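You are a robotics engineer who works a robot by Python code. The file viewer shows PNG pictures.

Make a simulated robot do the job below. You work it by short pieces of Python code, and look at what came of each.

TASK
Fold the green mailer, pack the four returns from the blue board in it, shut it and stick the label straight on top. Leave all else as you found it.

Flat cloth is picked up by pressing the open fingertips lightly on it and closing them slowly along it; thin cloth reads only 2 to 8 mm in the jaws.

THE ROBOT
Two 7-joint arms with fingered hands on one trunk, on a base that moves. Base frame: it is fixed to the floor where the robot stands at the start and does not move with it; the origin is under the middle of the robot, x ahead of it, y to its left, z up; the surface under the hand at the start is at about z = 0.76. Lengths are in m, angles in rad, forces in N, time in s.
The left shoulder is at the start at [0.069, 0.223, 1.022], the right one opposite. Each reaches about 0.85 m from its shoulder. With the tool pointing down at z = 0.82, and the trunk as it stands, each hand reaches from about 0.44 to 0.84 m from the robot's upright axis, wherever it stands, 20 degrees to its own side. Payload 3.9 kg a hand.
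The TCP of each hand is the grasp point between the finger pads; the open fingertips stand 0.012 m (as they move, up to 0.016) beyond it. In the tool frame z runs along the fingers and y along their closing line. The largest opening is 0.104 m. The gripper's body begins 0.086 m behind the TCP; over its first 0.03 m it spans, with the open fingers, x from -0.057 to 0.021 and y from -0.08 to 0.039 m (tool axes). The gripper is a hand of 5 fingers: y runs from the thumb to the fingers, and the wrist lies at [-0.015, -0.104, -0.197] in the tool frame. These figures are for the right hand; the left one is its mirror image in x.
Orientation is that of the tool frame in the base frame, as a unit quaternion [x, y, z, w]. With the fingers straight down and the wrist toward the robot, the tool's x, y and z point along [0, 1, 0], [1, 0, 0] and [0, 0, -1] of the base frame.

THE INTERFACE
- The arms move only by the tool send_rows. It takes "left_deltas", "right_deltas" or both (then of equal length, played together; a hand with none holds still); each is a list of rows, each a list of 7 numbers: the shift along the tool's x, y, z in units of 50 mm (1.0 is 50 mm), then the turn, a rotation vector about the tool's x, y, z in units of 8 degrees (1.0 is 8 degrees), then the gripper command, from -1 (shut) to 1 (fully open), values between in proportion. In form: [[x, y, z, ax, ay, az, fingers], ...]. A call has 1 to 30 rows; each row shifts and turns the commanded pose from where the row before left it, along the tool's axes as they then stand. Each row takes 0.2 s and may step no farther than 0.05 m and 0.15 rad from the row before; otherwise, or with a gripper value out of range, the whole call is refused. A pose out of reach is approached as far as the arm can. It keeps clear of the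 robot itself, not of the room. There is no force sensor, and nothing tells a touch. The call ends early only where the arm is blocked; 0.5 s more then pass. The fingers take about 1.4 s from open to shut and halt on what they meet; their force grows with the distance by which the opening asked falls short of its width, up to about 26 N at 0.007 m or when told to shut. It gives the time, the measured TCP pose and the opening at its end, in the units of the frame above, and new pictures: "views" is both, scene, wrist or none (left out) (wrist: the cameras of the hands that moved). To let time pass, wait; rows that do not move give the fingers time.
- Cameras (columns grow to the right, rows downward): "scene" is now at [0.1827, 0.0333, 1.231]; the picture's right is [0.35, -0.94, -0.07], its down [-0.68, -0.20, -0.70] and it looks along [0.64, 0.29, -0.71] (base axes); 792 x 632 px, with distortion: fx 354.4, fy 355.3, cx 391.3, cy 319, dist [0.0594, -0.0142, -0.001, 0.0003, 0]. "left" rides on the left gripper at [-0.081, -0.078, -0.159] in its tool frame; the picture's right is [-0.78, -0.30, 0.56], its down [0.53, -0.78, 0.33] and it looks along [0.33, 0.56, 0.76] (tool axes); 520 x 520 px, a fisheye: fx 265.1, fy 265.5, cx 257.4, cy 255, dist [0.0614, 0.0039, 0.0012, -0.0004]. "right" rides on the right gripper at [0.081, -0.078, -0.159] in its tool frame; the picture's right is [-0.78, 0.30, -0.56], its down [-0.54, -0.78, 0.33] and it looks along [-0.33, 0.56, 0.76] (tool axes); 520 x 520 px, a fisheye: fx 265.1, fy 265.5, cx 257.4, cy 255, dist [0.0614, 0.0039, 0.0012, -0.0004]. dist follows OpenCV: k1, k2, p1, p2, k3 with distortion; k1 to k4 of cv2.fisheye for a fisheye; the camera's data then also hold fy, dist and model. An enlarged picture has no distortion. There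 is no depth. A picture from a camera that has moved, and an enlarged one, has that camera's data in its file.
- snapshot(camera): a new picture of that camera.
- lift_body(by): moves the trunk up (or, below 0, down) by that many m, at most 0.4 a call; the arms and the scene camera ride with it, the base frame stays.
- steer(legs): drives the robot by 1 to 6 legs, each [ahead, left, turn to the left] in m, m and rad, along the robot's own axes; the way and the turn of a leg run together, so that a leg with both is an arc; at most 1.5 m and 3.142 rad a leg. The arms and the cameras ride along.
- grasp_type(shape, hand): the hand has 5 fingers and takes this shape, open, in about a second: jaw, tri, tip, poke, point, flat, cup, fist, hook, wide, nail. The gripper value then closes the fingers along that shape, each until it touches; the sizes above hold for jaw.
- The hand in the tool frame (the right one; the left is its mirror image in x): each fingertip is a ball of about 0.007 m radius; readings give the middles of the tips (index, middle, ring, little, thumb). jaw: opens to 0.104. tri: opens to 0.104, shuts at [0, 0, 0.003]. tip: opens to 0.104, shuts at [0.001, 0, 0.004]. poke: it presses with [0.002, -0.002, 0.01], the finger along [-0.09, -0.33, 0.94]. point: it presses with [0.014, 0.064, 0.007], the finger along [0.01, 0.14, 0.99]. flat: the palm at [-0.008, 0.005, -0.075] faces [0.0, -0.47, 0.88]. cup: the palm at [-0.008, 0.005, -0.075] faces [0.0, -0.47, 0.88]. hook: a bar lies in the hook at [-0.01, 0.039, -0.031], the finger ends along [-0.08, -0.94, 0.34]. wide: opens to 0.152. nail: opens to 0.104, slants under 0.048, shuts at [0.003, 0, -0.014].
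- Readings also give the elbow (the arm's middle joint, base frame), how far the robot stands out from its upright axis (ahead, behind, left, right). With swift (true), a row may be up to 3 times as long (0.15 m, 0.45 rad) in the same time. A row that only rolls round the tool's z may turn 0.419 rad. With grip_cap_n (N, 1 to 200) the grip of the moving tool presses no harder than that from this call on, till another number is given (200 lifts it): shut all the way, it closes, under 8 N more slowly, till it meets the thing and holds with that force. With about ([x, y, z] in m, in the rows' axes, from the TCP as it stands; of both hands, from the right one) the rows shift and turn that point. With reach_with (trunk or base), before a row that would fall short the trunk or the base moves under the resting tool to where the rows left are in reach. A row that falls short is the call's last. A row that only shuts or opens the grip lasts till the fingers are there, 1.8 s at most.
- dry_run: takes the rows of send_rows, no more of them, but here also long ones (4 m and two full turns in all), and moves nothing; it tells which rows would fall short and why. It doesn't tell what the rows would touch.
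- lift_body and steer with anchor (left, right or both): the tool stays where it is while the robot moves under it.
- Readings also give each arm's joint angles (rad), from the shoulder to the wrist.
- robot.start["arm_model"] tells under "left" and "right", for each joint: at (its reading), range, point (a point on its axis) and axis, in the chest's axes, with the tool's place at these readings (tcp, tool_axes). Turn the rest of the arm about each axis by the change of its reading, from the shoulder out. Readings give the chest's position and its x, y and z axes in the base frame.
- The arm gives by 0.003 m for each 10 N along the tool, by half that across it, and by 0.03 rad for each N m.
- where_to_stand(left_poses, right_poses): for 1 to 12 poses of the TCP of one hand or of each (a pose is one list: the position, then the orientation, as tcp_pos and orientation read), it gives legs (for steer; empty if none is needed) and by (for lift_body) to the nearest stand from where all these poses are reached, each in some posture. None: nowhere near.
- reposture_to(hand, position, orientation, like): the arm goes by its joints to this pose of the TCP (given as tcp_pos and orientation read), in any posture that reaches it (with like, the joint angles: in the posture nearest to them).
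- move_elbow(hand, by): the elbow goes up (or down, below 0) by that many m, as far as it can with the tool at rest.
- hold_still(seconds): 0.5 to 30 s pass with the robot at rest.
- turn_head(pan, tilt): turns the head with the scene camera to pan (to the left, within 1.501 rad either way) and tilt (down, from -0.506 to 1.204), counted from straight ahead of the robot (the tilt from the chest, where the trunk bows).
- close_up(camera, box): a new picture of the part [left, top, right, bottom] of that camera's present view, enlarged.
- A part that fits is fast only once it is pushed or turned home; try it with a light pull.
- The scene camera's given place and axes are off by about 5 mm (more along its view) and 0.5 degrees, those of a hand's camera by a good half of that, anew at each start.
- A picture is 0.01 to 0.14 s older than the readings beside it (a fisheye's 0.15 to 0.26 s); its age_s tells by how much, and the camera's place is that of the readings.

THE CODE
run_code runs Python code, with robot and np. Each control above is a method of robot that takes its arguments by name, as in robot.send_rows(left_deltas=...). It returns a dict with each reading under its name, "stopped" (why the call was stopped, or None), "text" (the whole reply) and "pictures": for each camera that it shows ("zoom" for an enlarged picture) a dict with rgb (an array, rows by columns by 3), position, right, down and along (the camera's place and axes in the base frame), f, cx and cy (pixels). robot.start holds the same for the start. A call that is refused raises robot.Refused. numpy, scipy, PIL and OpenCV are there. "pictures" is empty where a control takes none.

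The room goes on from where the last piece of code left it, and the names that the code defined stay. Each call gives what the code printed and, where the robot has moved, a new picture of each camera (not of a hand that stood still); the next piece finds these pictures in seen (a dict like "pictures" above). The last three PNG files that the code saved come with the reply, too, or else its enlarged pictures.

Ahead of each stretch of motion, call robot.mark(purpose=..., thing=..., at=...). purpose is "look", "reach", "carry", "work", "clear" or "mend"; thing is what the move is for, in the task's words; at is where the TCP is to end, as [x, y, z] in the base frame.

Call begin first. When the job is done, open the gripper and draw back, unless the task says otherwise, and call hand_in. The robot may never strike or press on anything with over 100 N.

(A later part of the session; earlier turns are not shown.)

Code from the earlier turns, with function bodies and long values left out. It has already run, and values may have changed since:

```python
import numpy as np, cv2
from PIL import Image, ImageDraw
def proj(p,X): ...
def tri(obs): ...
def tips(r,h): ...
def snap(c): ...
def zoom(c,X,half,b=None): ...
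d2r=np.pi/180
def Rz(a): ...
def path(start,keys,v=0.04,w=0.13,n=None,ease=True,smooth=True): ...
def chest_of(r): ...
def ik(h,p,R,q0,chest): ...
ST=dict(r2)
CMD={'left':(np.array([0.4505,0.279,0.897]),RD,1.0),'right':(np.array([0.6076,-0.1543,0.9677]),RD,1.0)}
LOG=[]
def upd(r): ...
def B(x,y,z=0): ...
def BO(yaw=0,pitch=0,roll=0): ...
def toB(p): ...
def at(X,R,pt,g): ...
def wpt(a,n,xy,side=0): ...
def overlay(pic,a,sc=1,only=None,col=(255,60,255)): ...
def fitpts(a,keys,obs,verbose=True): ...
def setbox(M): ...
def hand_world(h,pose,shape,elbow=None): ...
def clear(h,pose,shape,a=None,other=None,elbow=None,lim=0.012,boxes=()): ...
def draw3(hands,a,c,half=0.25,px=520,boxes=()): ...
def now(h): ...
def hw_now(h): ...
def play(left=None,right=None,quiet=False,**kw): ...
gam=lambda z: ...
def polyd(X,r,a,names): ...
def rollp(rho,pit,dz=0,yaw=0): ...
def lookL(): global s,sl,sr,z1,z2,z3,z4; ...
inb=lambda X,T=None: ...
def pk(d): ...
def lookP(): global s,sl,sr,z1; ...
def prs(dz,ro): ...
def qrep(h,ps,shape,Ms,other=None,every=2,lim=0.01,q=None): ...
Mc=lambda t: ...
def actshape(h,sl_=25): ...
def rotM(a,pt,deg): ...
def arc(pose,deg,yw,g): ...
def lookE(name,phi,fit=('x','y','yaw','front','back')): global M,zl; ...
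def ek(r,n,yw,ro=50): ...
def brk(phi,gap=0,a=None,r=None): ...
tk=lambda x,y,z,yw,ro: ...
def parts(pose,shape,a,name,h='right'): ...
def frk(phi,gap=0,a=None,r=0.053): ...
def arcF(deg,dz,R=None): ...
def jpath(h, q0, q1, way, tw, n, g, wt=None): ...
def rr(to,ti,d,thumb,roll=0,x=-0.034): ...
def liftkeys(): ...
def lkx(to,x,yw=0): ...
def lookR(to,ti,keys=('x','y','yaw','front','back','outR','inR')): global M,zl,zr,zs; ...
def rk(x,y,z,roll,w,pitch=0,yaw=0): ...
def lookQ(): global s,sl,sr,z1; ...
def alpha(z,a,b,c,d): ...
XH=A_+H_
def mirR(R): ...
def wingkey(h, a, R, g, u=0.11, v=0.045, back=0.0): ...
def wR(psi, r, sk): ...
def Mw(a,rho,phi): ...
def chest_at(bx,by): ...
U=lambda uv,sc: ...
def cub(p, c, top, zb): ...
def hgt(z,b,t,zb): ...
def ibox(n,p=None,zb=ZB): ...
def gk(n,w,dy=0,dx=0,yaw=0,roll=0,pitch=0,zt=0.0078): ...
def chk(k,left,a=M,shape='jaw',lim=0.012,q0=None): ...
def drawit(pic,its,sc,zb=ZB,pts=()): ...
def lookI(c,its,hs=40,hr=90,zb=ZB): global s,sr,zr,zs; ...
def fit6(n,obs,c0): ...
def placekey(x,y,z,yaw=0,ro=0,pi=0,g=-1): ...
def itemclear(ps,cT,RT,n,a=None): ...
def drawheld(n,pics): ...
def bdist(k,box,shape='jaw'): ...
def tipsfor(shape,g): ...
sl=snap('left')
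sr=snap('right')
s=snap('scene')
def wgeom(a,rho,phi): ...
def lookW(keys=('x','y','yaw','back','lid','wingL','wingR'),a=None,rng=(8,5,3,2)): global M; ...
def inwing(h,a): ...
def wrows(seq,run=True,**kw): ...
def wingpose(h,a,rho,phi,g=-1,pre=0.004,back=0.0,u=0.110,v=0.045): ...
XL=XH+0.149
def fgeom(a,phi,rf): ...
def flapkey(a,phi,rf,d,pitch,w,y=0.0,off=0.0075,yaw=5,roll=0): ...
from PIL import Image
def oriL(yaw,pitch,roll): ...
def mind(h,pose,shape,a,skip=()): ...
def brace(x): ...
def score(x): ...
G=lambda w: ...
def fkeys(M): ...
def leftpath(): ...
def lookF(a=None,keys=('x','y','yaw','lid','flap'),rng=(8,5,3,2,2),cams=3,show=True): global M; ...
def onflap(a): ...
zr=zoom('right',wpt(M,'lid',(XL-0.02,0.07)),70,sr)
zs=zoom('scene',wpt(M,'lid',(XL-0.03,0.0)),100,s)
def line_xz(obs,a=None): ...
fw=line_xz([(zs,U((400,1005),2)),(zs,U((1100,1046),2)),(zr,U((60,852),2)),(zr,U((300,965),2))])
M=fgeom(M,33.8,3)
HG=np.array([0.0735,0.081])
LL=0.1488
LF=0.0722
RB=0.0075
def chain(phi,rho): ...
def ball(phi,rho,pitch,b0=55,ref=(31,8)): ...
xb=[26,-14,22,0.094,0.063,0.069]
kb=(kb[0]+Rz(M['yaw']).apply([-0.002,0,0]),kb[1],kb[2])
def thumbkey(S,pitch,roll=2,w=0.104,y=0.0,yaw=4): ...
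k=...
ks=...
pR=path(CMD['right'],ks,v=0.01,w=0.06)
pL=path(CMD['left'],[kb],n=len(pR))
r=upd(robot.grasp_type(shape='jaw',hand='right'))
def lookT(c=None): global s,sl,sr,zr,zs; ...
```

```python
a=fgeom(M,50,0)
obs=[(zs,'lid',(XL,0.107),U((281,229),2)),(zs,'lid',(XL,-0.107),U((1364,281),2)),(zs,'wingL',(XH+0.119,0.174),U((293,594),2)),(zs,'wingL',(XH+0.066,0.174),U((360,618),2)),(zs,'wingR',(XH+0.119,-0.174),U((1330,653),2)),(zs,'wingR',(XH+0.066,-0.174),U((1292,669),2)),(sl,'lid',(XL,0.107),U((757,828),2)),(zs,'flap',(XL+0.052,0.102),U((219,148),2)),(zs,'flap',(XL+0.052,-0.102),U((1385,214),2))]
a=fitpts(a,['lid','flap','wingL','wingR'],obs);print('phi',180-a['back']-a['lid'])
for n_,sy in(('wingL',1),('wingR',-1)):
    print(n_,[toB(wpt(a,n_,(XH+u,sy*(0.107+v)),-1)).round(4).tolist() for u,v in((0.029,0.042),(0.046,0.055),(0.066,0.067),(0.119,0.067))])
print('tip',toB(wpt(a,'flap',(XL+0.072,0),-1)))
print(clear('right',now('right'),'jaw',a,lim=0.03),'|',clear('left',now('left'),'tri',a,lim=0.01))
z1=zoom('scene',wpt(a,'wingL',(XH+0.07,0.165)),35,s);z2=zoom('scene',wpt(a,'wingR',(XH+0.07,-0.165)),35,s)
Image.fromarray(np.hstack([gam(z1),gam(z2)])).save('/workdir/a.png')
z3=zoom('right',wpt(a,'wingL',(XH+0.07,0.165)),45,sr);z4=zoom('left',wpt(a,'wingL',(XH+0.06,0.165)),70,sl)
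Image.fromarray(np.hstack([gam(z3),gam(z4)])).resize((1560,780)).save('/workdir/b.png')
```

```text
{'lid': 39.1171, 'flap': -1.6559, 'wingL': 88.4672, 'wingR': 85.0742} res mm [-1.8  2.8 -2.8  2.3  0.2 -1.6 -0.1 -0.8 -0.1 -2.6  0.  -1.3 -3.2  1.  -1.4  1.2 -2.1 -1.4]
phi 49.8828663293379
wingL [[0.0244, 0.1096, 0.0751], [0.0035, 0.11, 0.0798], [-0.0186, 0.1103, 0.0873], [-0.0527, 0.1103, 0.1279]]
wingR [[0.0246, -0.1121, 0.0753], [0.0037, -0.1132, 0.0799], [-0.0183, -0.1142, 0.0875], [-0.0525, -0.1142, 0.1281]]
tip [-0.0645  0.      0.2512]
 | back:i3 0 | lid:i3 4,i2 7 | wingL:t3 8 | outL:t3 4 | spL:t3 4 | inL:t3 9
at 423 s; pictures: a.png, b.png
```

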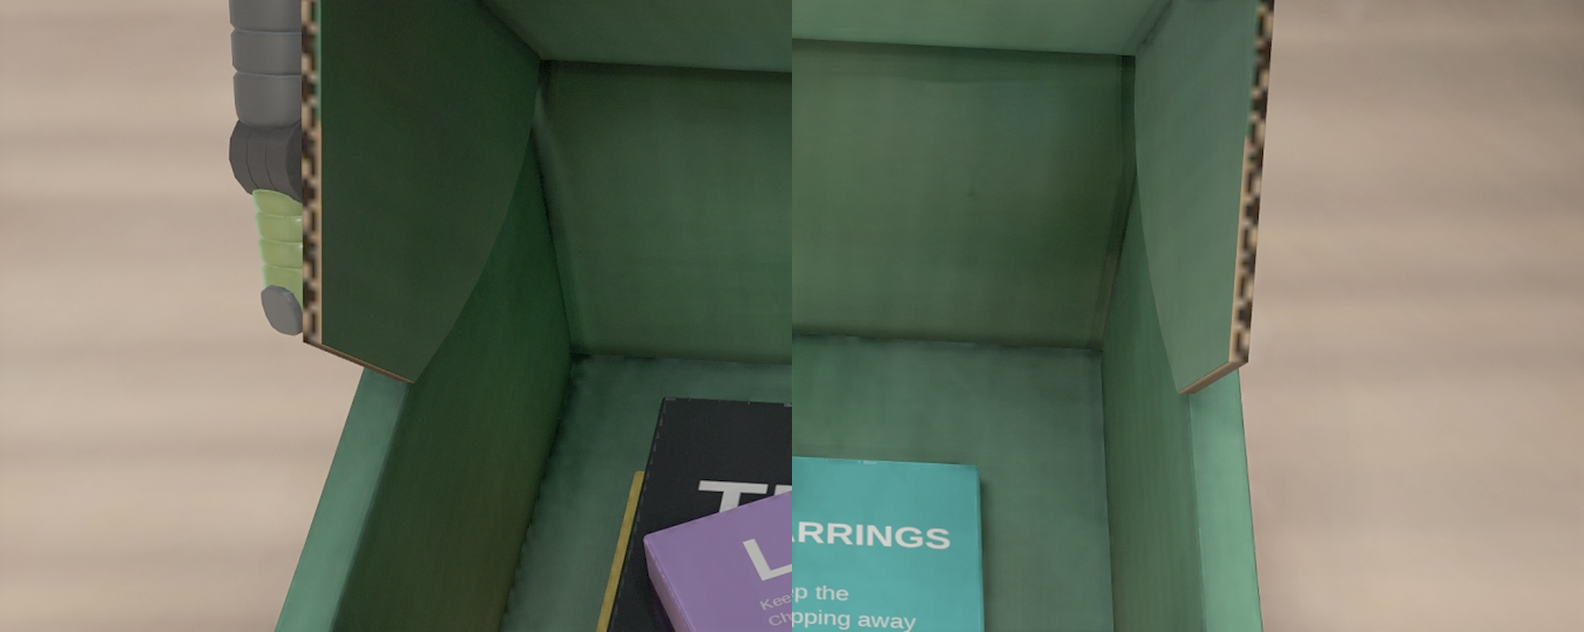

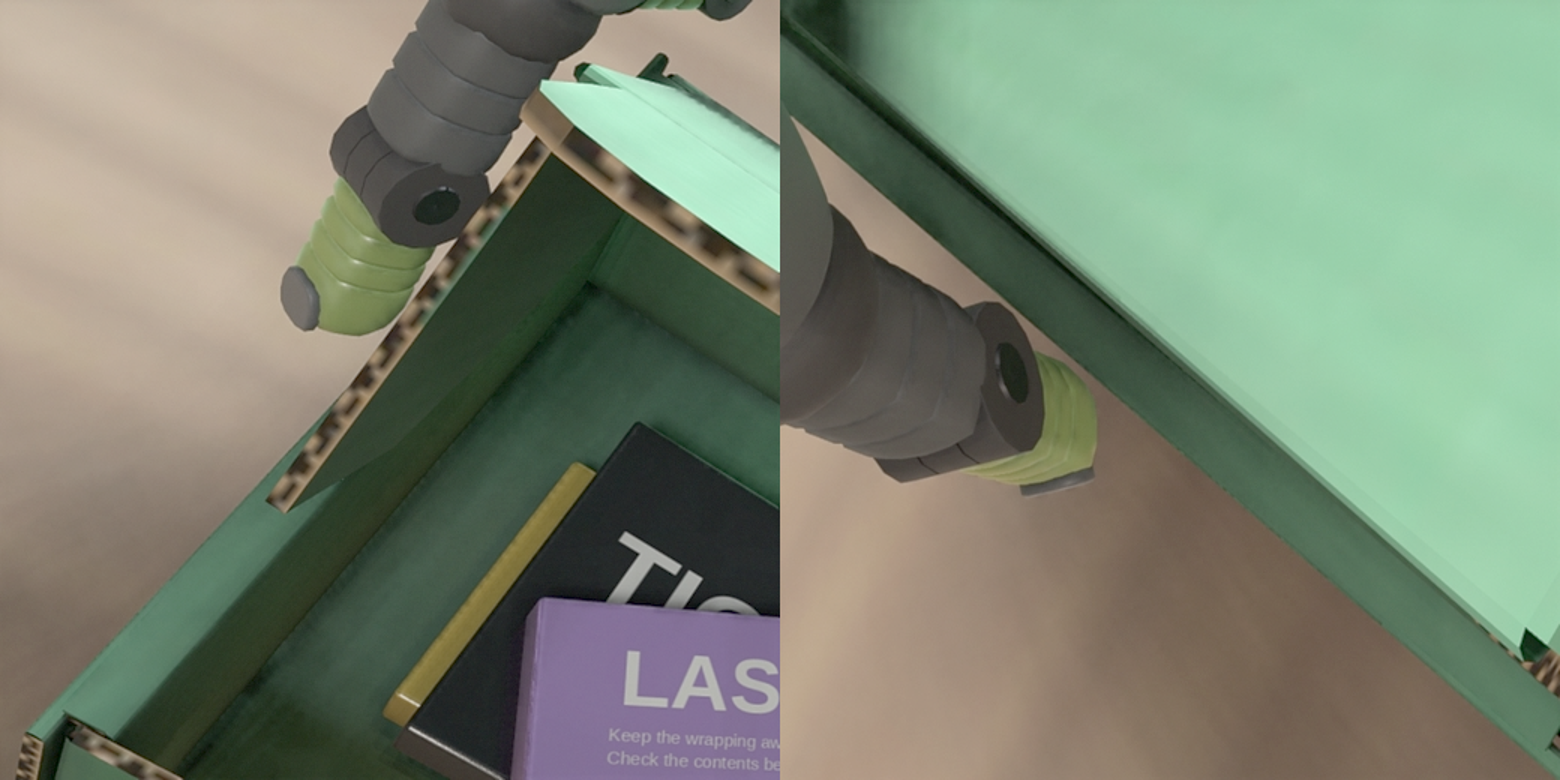

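```python
M=dict(a);setbox(M)
def drawball(p,X,r=0.0075,sc=2,im=None,col=(255,0,0)):
    im=im or Image.fromarray(gam(p)).resize((p['rgb'].shape[1]*sc,p['rgb'].shape[0]*sc),Image.BICUBIC);D=ImageDraw.Draw(im)
    v=X-np.array(p['position']);v/=np.linalg.norm(v);e1=np.cross(v,[0,0,1]);e1/=np.linalg.norm(e1);e2=np.cross(v,e1);t=np.linspace(0,2*np.pi,40)[:,None]
    D.line([tuple(u) for u in (proj(p,X+r*(np.cos(t)*e1+np.sin(t)*e2))+.5)*sc-.5],fill=col);return im
T=tips(ST,'right')[4];z1=zoom('scene',T,22,s);z2=zoom('right',T,44,sr)
i1=drawball(z1,T,sc=1);i2=drawball(z2,T,sc=1);im=Image.new('RGB',(1312,632));im.paste(i1,(0,0));im.paste(i2,(792,0));im.save('/workdir/a.png')
z3=zoom('right',wpt(M,'flap',(XL+0.07,0.04)),90,sr)
Image.fromarray(gam(z3)).resize((1040,1040),Image.BICUBIC).save('/workdir/b.png')
```

```text
at 423 s; pictures: a.png, b.png
```

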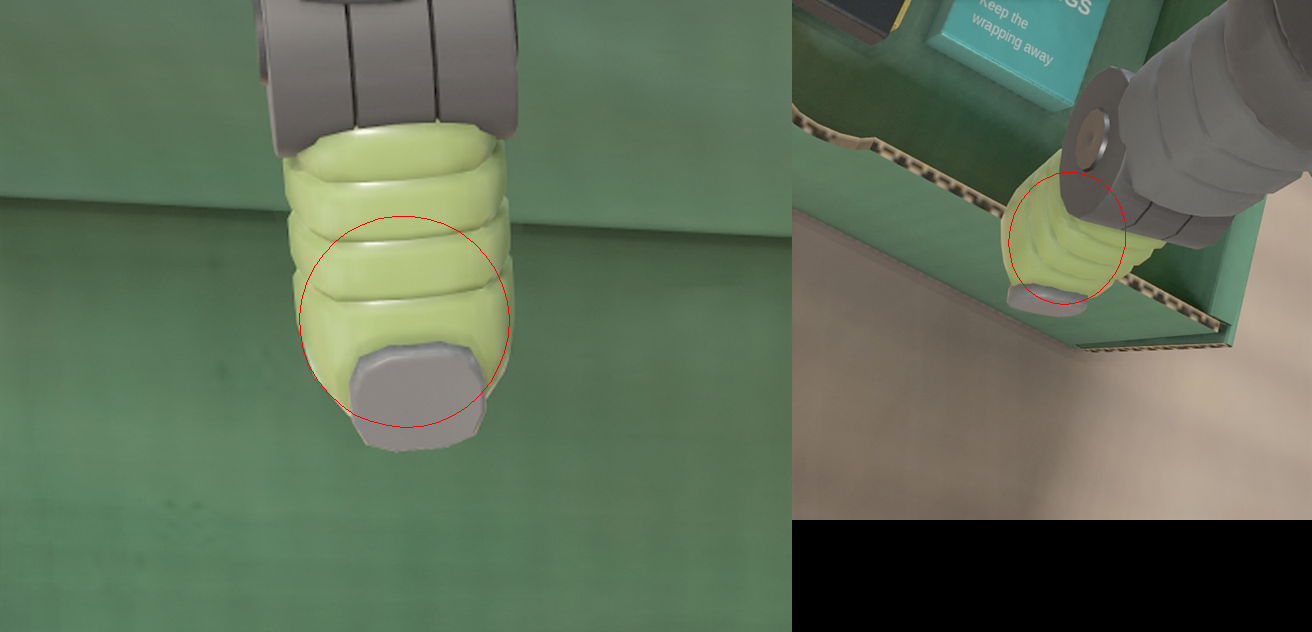

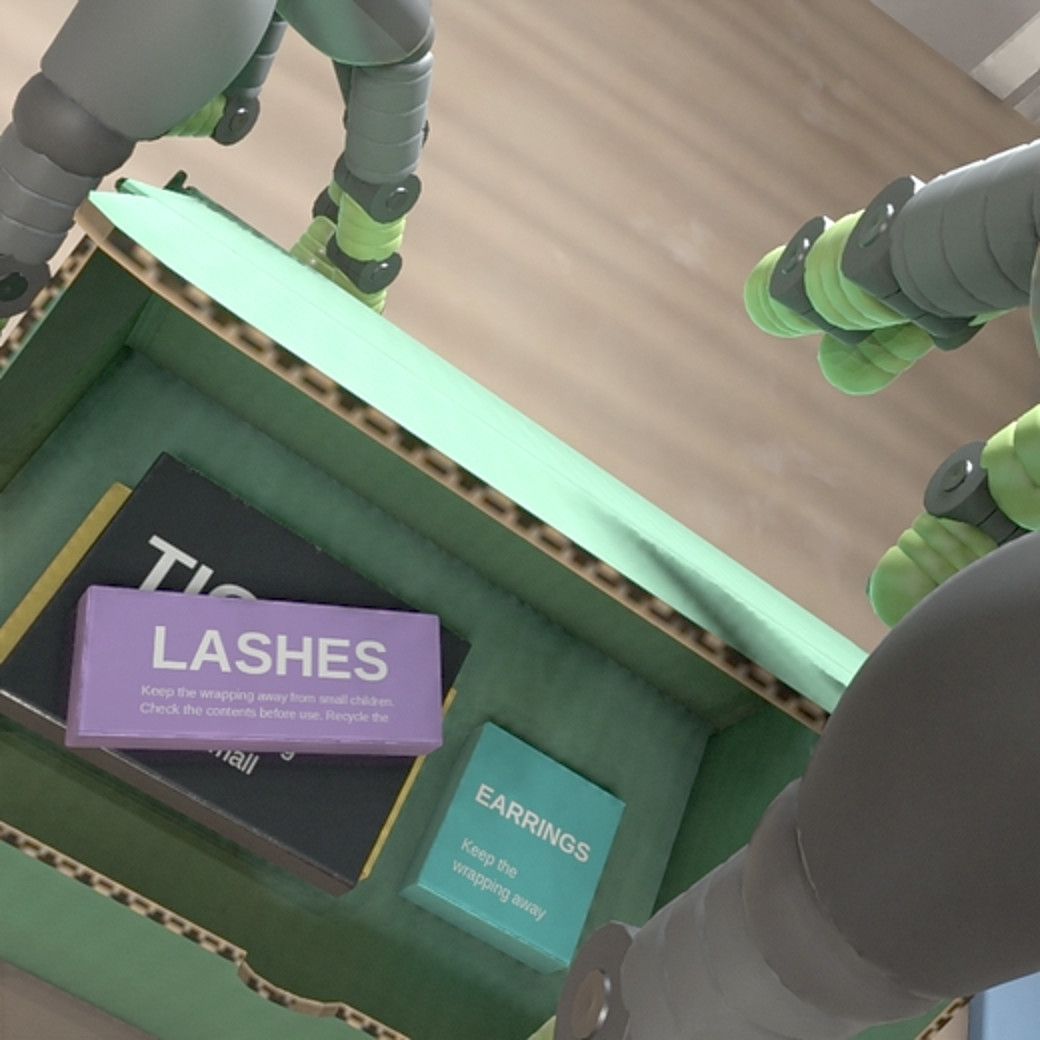

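```python
tp=line_xz([(zs,U((400,120),2)),(zs,U((1000,150),2)),(z3,U((250,331),2)),(z3,U((600,557),2))]);print(tp)
v=tp[0]-HG;print(np.hypot(*v),np.arctan2(v[1],-v[0])/d2r)
RT=0.2212
def arcS(psi,R): return HG+R*np.array([-np.cos(psi*d2r),np.sin(psi*d2r)])
psi0=np.arctan2(v[1],-v[0])/d2r
ks=[thumbkey((-0.103,0.250),2),thumbkey((-0.080,0.270),-6),thumbkey(arcS(psi0+3.2,RT+0.006),-11),thumbkey(arcS(psi0+1.6,RT+0.0035),-11)]
pA=path(CMD['right'],ks,v=[0.025,0.02,0.012,0.006])
ks2=[thumbkey(arcS(p,RT+0.0035),-11+(psi0+1.6-p)*1.0) for p in np.linspace(psi0+1.6,35.0,7)[1:]]
pB=path(ks[-1],ks2,v=0.012)
print(len(pA),len(pB))
qs=qrep('right',pA,'jaw',M,other=hw_now('left'),every=1,lim=0.012)
qs=qrep('right',pB,'jaw',None,other=hw_now('left'),every=2,lim=0.012,q=qs[-1])
```

```text
(array([-0.069 ,  0.2511]), array([ 0.3, -0.3, -0.3,  0.3]))
0.22189839047461168 50.039560941415196
7 6
0 [0.437 0.005 1.001] [ 2.03  0.29 -1.34  1.7   1.11 -1.68  1.36] e0 
1 [0.448 0.004 1.017] [ 2.05  0.26 -1.31  1.56  1.19 -1.7   1.26] e0 
2 [0.465 0.003 1.025] [ 2.06  0.21 -1.29  1.38  1.26 -1.71  1.14] e0 
3 [0.477 0.002 1.023] [ 2.05  0.18 -1.29  1.27  1.29 -1.71  1.06] e0 
4 [0.484 0.002 1.015] [ 2.04  0.15 -1.29  1.2   1.3  -1.7   1.02] e0 flap:t3 6
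5 [0.484 0.002 1.01 ] [ 2.03  0.16 -1.29  1.2   1.31 -1.7   1.02] e0 flap:t3 2
6 [0.481 0.002 1.008] [ 2.03  0.16 -1.29  1.22  1.3  -1.7   1.03] e0 flap:t3 0
0 [0.476 0.002 1.005] [ 2.02  0.18 -1.29  1.28  1.29 -1.7   1.07] e0 
2 [0.458 0.004 0.994] [ 2.    0.25 -1.31  1.51  1.2  -1.68  1.22] e0 
4 [0.441 0.005 0.981] [ 1.98  0.29 -1.34  1.7   1.1  -1.67  1.36] e0 
5 [0.437 0.005 0.978] [ 1.98  0.3  -1.35  1.74  1.07 -1.67  1.39] e0
at 423 s; pictures: none, as the robot has not moved
```

```python
RT=0.2216
ks=[thumbkey((-0.103,0.250),2),thumbkey((-0.080,0.270),-6),thumbkey(arcS(psi0+3.4,RT+0.0055),-11),thumbkey(arcS(psi0+1.6,RT+0.0038),-11)]
pA=path(CMD['right'],ks,v=[0.025,0.02,0.012,0.006])
ks2=[thumbkey(arcS(p,RT+0.0038),-11+(psi0+1.6-p)*1.0) for p in np.linspace(psi0+1.6,35.0,7)[1:]]
pB=path(ks[-1],ks2,v=0.010)
robot.mark(purpose='mend',thing='mailer lid (sprang up; thumb back on the flap tip)',at=[float(v) for v in ks2[-1][0]])
play(right=pA+pB)
lookT()
print('thumb R',np.hypot(*(toB(tips(ST,'right')[4])[[0,2]]-HG)))
```

```text
right pos [0.4365 0.0055 0.9783] err mm [0.1 0.4 0.1] rot err deg [-0.2 -0.3  0.1] w 0.0991 jaw q [1.995, 0.305, -1.374, 1.758, 1.077, -1.66, 1.403] elbow [0.2696, -0.308, 1.0938]
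clock 425.8
thumb [-0.1105  0.0012  0.2102] left [[0.0827, 0.0638, 0.0698], [0.0898, 0.0779, 0.0626], [-0.0046, 0.1263, 0.0917]]
thumb R 0.22487084183945974
at 426 s; pictures: scene, right, a.png, b.png, c.png
```

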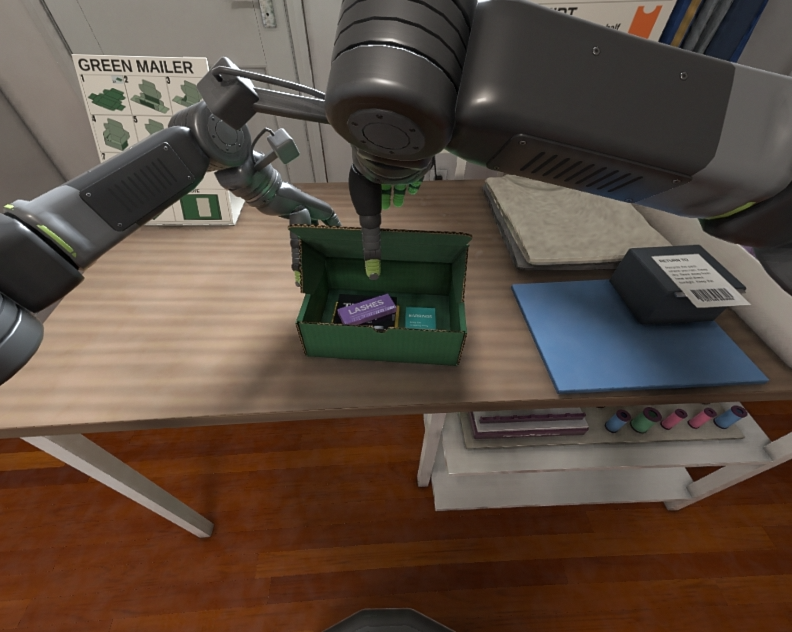

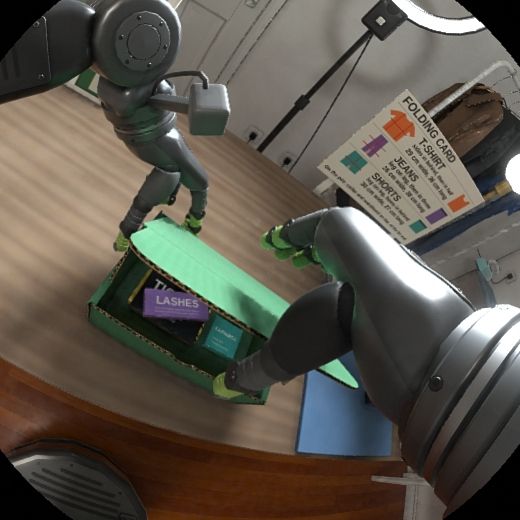

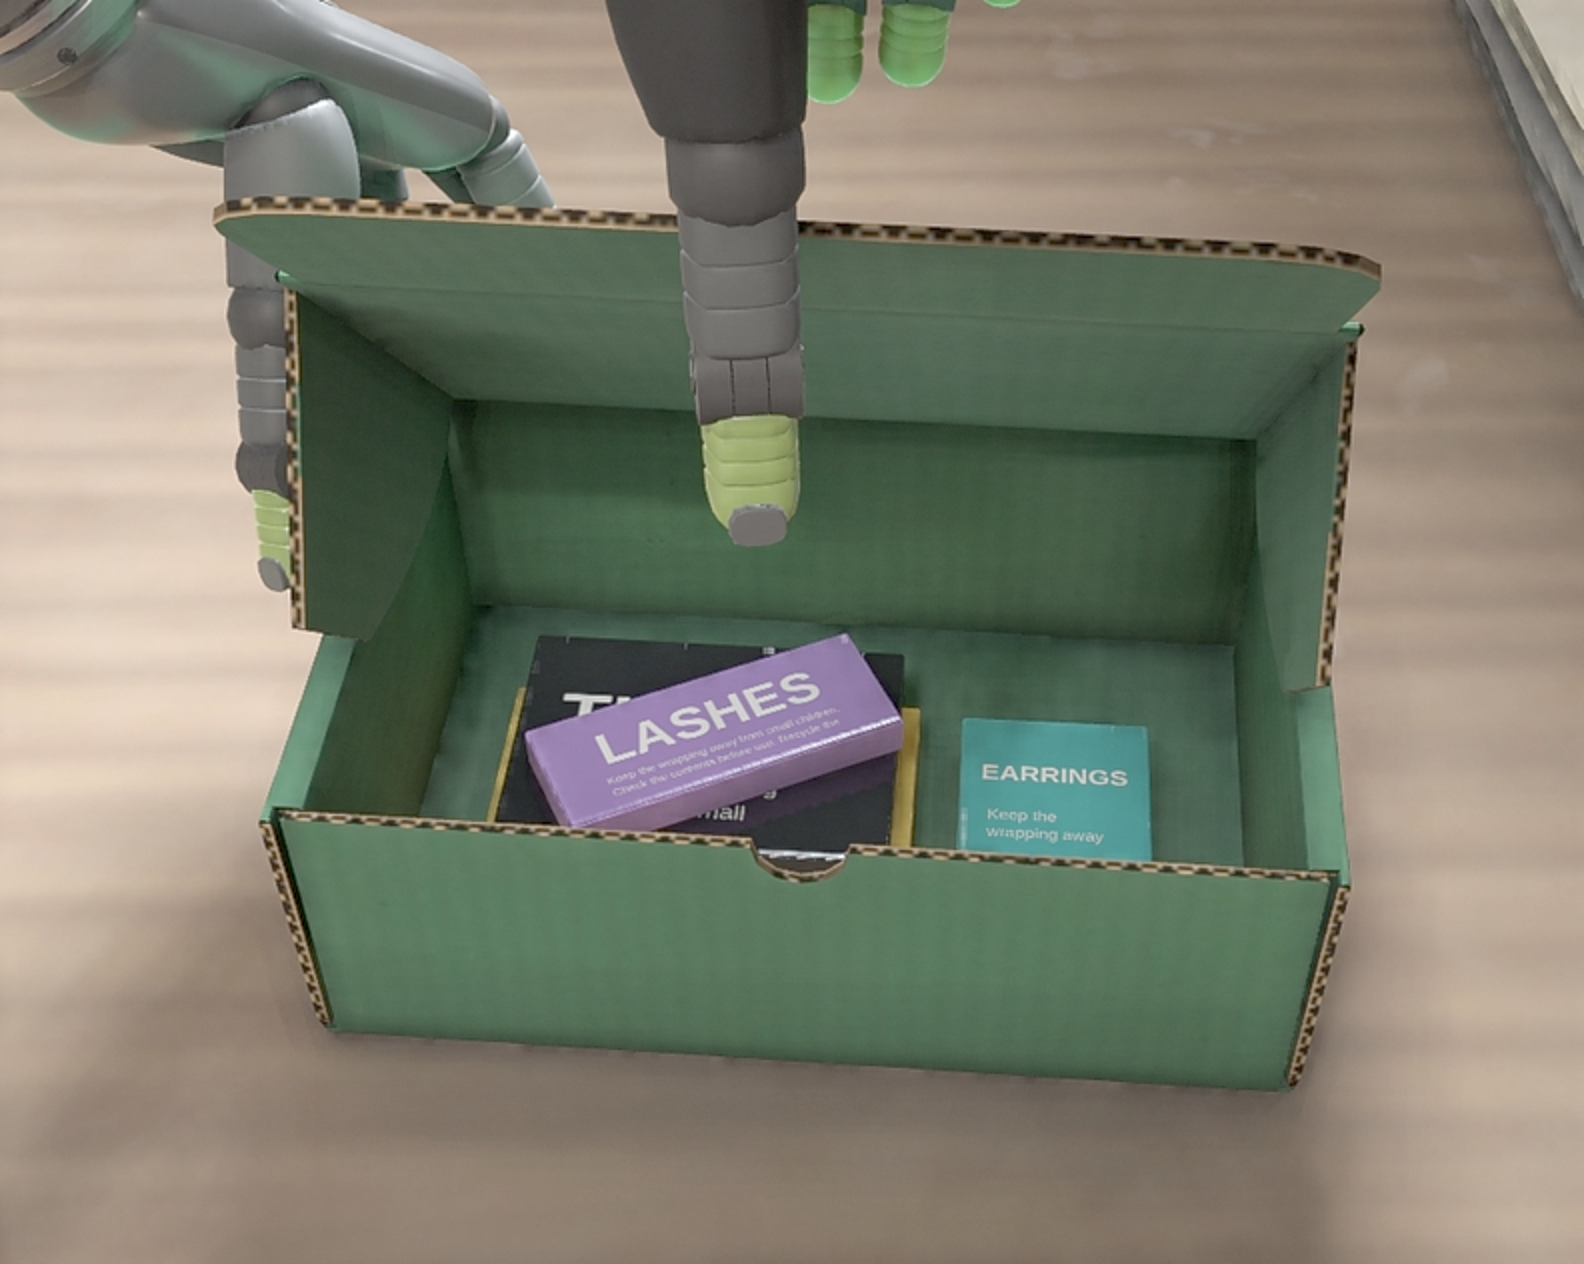

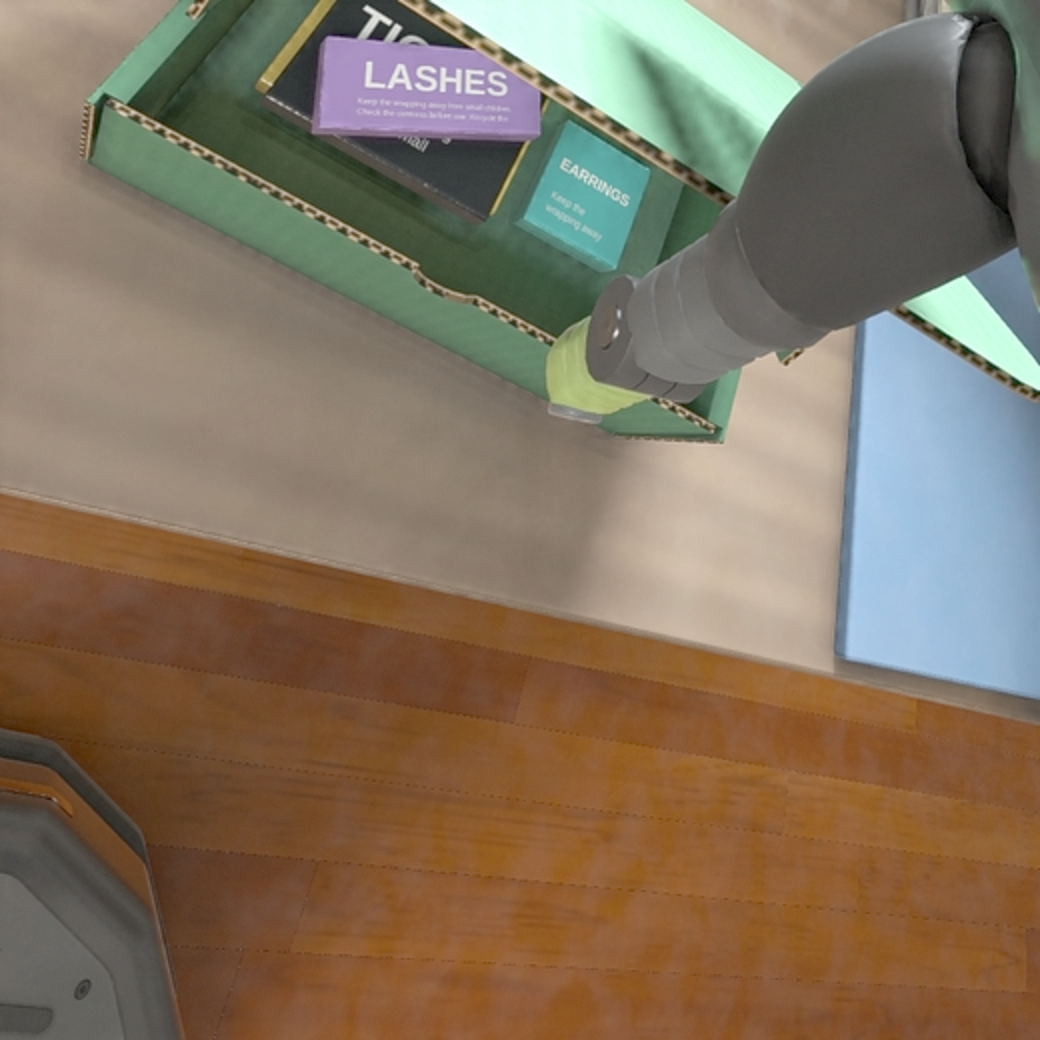

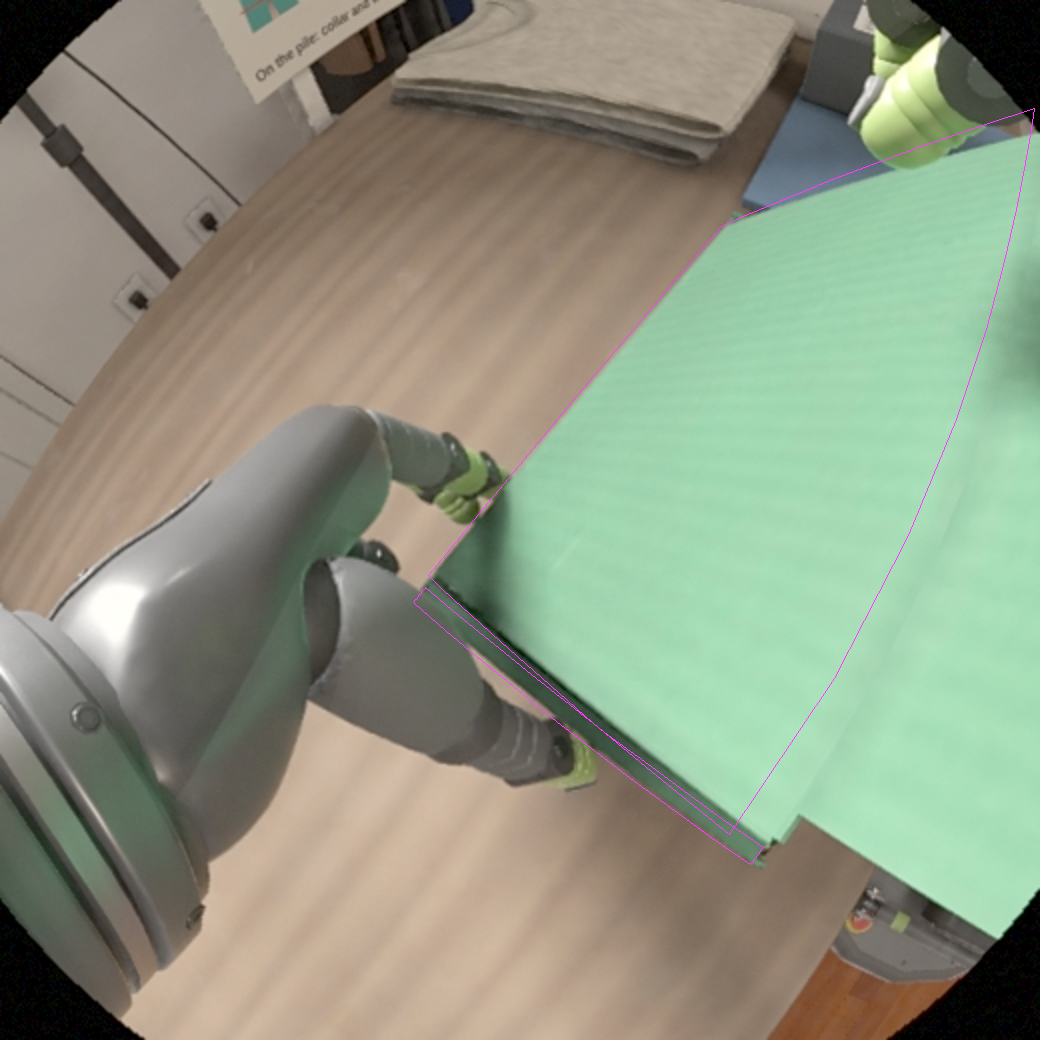

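```python
obs=[(zs,'lid',(XL,0.107),U((281,276),2)),(zs,'lid',(XL,-0.107),U((1360,329),2)),(zs,'wingL',(XH+0.119,0.174),U((299,628),2)),(zs,'wingL',(XH+0.066,0.174),U((368,638),2)),(zs,'wingR',(XH+0.119,-0.174),U((1322,686),2)),(zs,'wingR',(XH+0.066,-0.174),U((1290,692),2)),(sl,'lid',(XL,0.107),U((770,840),2))]
a=fitpts(M,['lid','wingL','wingR'],obs);print('phi',180-a['back']-a['lid'])
z1=zoom('scene',wpt(a,'wingL',(XH+0.066,0.174)),22,s);z2=zoom('scene',wpt(a,'wingR',(XH+0.066,-0.174)),22,s)
Image.fromarray(np.hstack([gam(z1),gam(z2)])).save('/workdir/a.png')
z3=zoom('right',wpt(a,'wingL',(XH+0.066,0.174)),44,sr);z4=zoom('left',wpt(a,'wingL',(XH+0.066,0.174)),44,sl)
Image.fromarray(np.hstack([gam(z3),gam(z4)])).resize((1560,780)).save('/workdir/b.png')
z5=zoom('right',wpt(a,'flap',(XL+0.07,0.04)),90,sr)
Image.fromarray(gam(z5)).resize((1040,1040),Image.BICUBIC).save('/workdir/c.png')
```

```text
{'lid': 42.0183, 'wingL': 89.0236, 'wingR': 84.9827} res mm [-1.9  2.3 -2.9  1.8  0.5 -1.2 -0.4 -0.6  0.4 -2.1 -0.5 -1.9 -2.6  1.3]
phi 46.98172829496371
at 426 s; pictures: a.png, b.png, c.png
```

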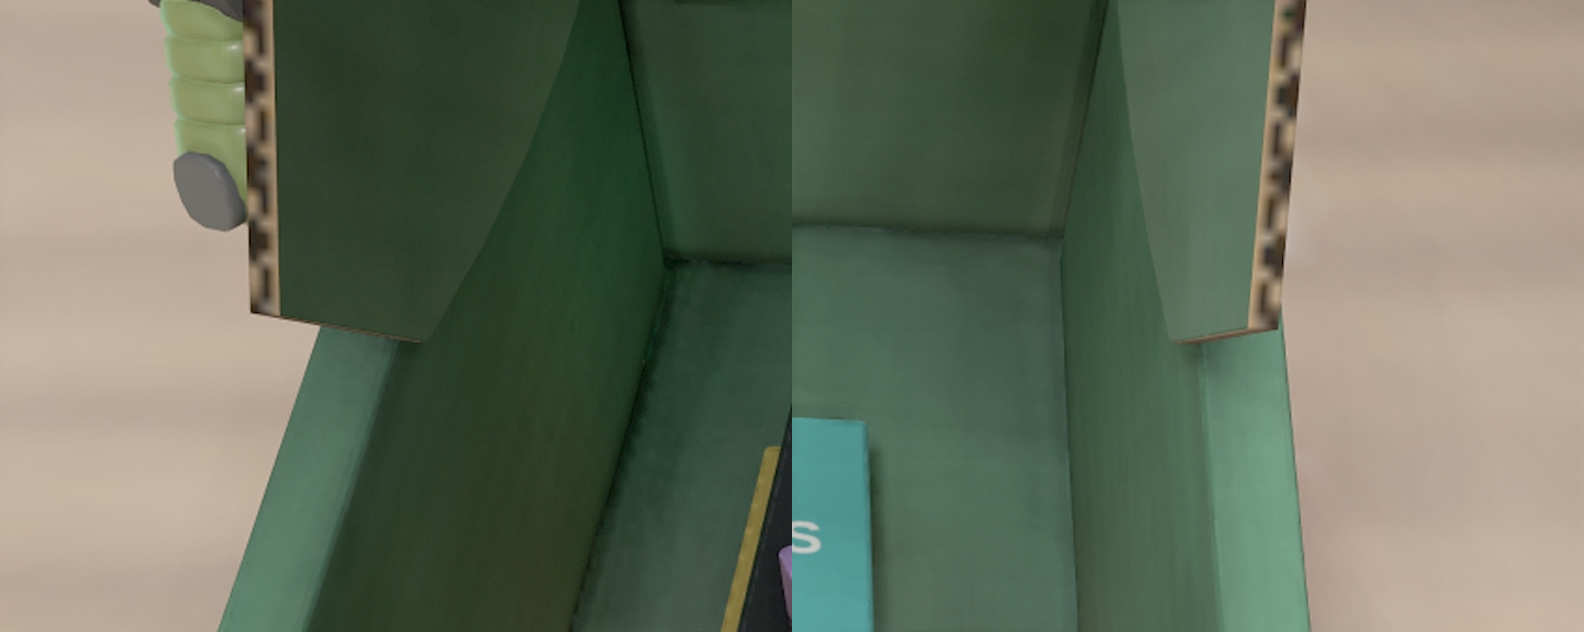

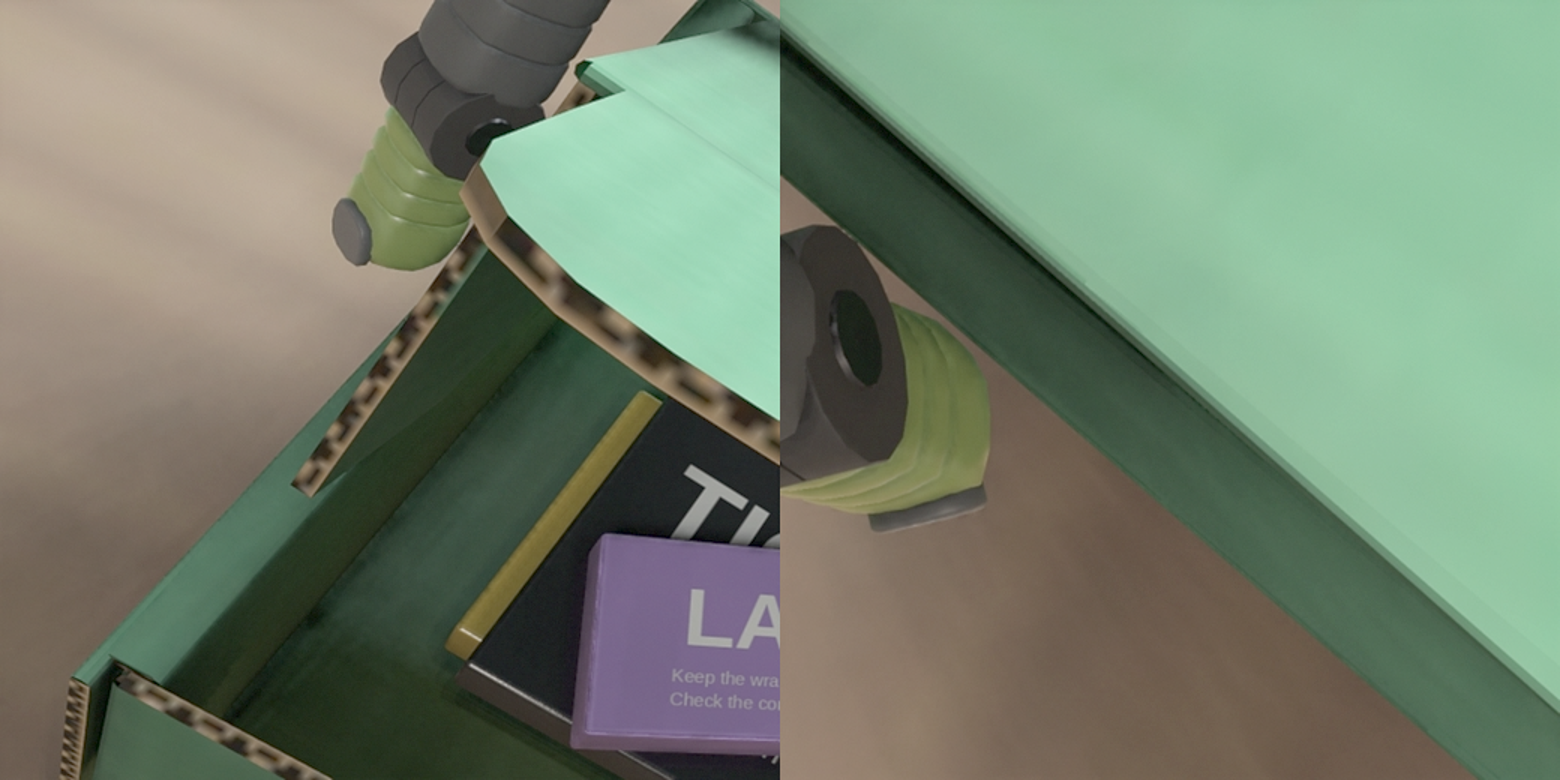

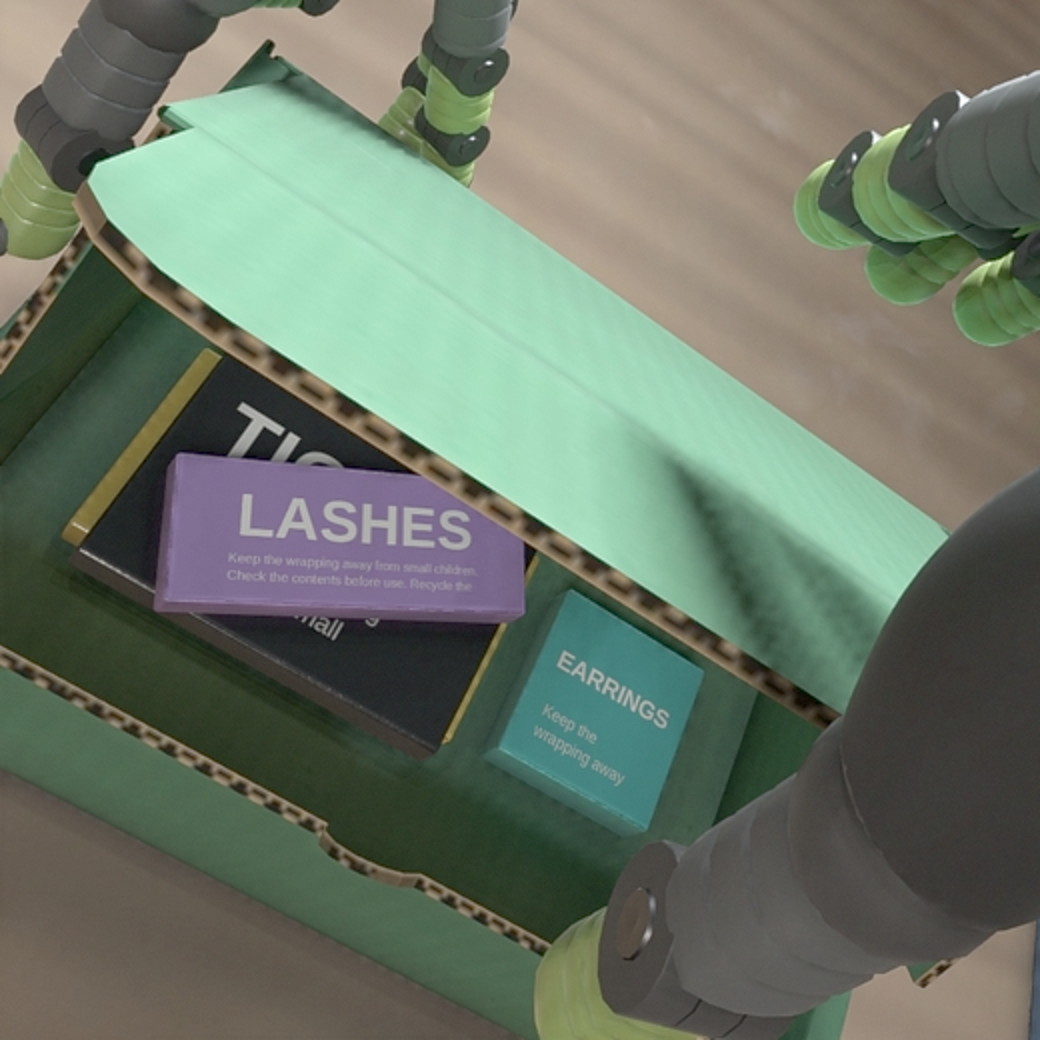

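```python
M=dict(a,flap=-1);setbox(M)
tp=line_xz([(zs,U((400,199),2)),(zs,U((1000,231),2)),(z5,U((250,332),2)),(z5,U((600,562),2))]);print(tp)
v=tp[0]-HG;psi0=np.arctan2(v[1],-v[0])/d2r;print(np.hypot(*v),psi0)
ks=[thumbkey((-0.108,0.245),2),thumbkey((-0.088,0.266),-6),thumbkey(arcS(psi0+4.6,RT+0.000),-13),thumbkey(arcS(psi0+3.0,RT-0.005),-14)]
pA=path(CMD['right'],ks,v=[0.025,0.02,0.012,0.006])
for p in pA: print(clear('right',p,'jaw',M,other=hw_now('left'),lim=0.012))
robot.mark(purpose='mend',thing='mailer lid (thumb slid off; back on the flap tip)',at=[float(v) for v in ks[-1][0]])
play(right=pA)
S=toB(tips(ST,'right')[4])[[0,2]];print(S,np.hypot(*(S-HG)))
s=snap('scene');sr=snap('right');T=tips(ST,'right')[4]
z1=zoom('scene',T,30,s);z2=zoom('right',T,60,sr)
i1=drawball(z1,T,sc=1);i2=drawball(z2,T,sc=1);im=Image.new('RGB',(1312,632));im.paste(i1,(0,0));im.paste(i2,(792,0));im.save('/workdir/a.png')
```

```text
(array([-0.0797,  0.2444]), array([ 0.4, -0.4,  0.2, -0.2]))
0.22400137499063896 46.846793134218046




flap:t3 10
flap:t3 6
flap:t3 2
flap:t3 -0
right pos [0.4811 0.0019 0.9941] err mm [ 0.7 -0.3  0.1] rot err deg [-0.   0.1  0.2] w 0.0991 jaw q [2.002, 0.155, -1.288, 1.196, 1.325, -1.714, 1.019] elbow [0.2752, -0.2574, 1.1036]
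clock 427.7
[-0.0649  0.2467] 0.21592768995616532
at 428 s; pictures: scene, right, a.png
```

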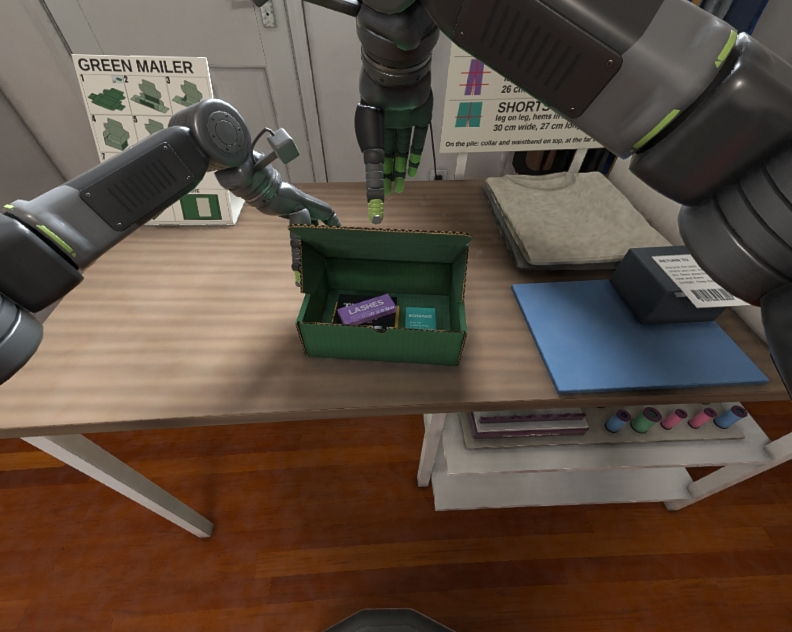

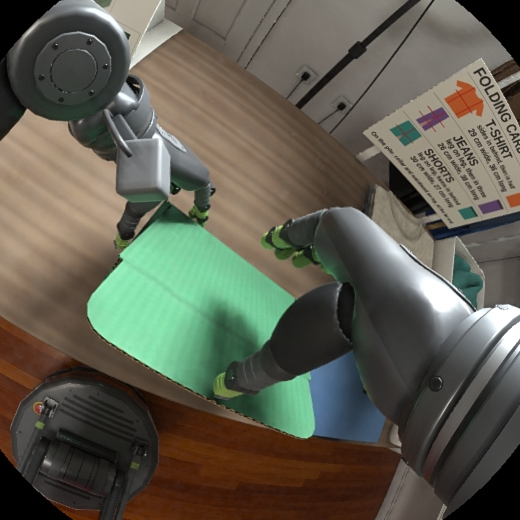

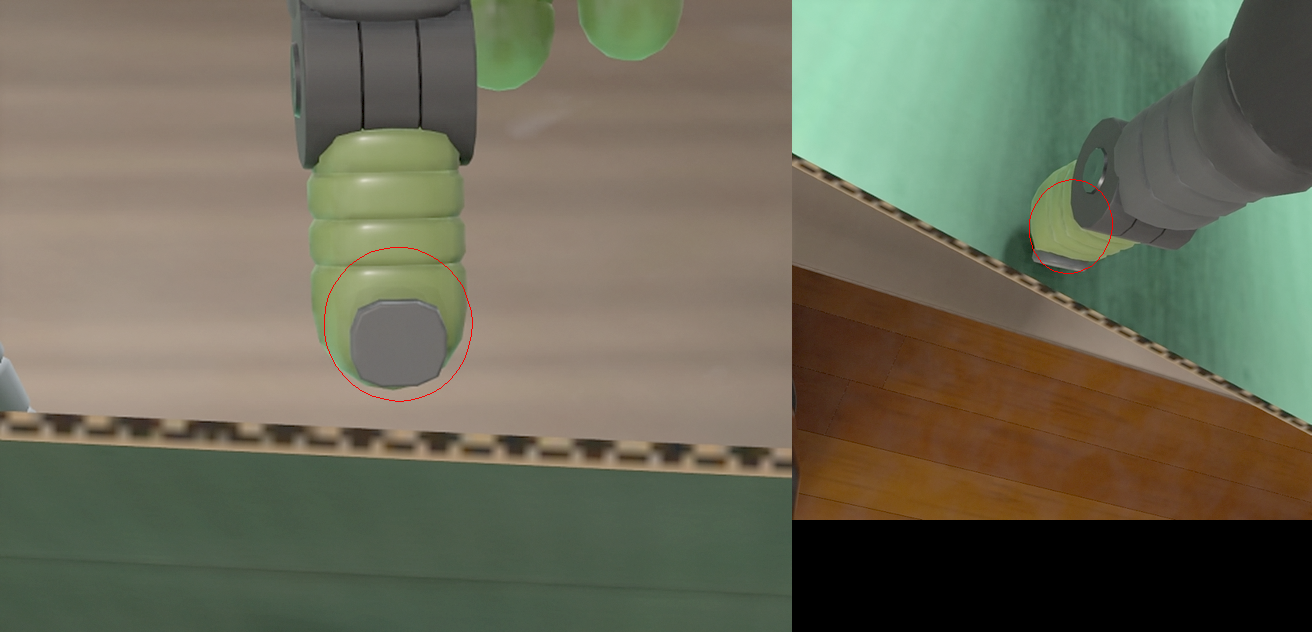

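```python
def greenedge(p,u,v0,v1):
    f=p['rgb'].astype(float)[:,u-2:u+3].mean(1);g=(f[:,1]-f[:,0])/(f[:,1]+25);st=1 if v1>v0 else -1
    for v in range(v0,v1,st):
        if g[v]>0.09 and g[v+st]<=0.09: return (u,v+st*(g[v]-0.09)/(g[v]-g[v+st]))
e2=[greenedge(z2,u,v-60,v+40) for u,v in((58,183),(150,230),(408,369))];print(e2)
e1=[greenedge(z1,u,v+60,v-40) for u,v in((100,443),(700,472))];print(e1)
tp=line_xz([(z1,(100,416)),(z1,(700,444))]+[(z2,e) for e in e2]);print(tp);v=tp[0]-HG;print(np.hypot(*v),np.arctan2(v[1],-v[0])/d2r)
X,e=tri([(z1,(388,311)),(z2,(1072-792,222))]);print('ball by cameras',toB(X).round(4),e,'reading',toB(T).round(4),'cmd',toB(CMD['right'][0]+CMD['right'][1].apply(ST['right_fingertips'][4])).round(4),ST['right_fingertips'][4])
```

```text
[(58, np.float64(182.89248290826617)), (150, np.float64(232.65706198880758)), (408, np.float64(366.8734787830264))]
[(100, np.float64(445.3436122733612)), (700, np.float64(474.21399718442046))]
(array([-0.0761,  0.2418]), array([ 0. , -0. ,  0.1, -0.1, -0. ]))
0.2196381692820848 47.068807348183405
ball by cameras [-0.0643  0.0015  0.2479] [0.0002, 0.0002] reading [-0.0649  0.0006  0.2467] cmd [-0.0656  0.001   0.2465] [0.001, -0.0594, 0.0019]
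at 428 s; pictures: none, as the robot has not moved
```

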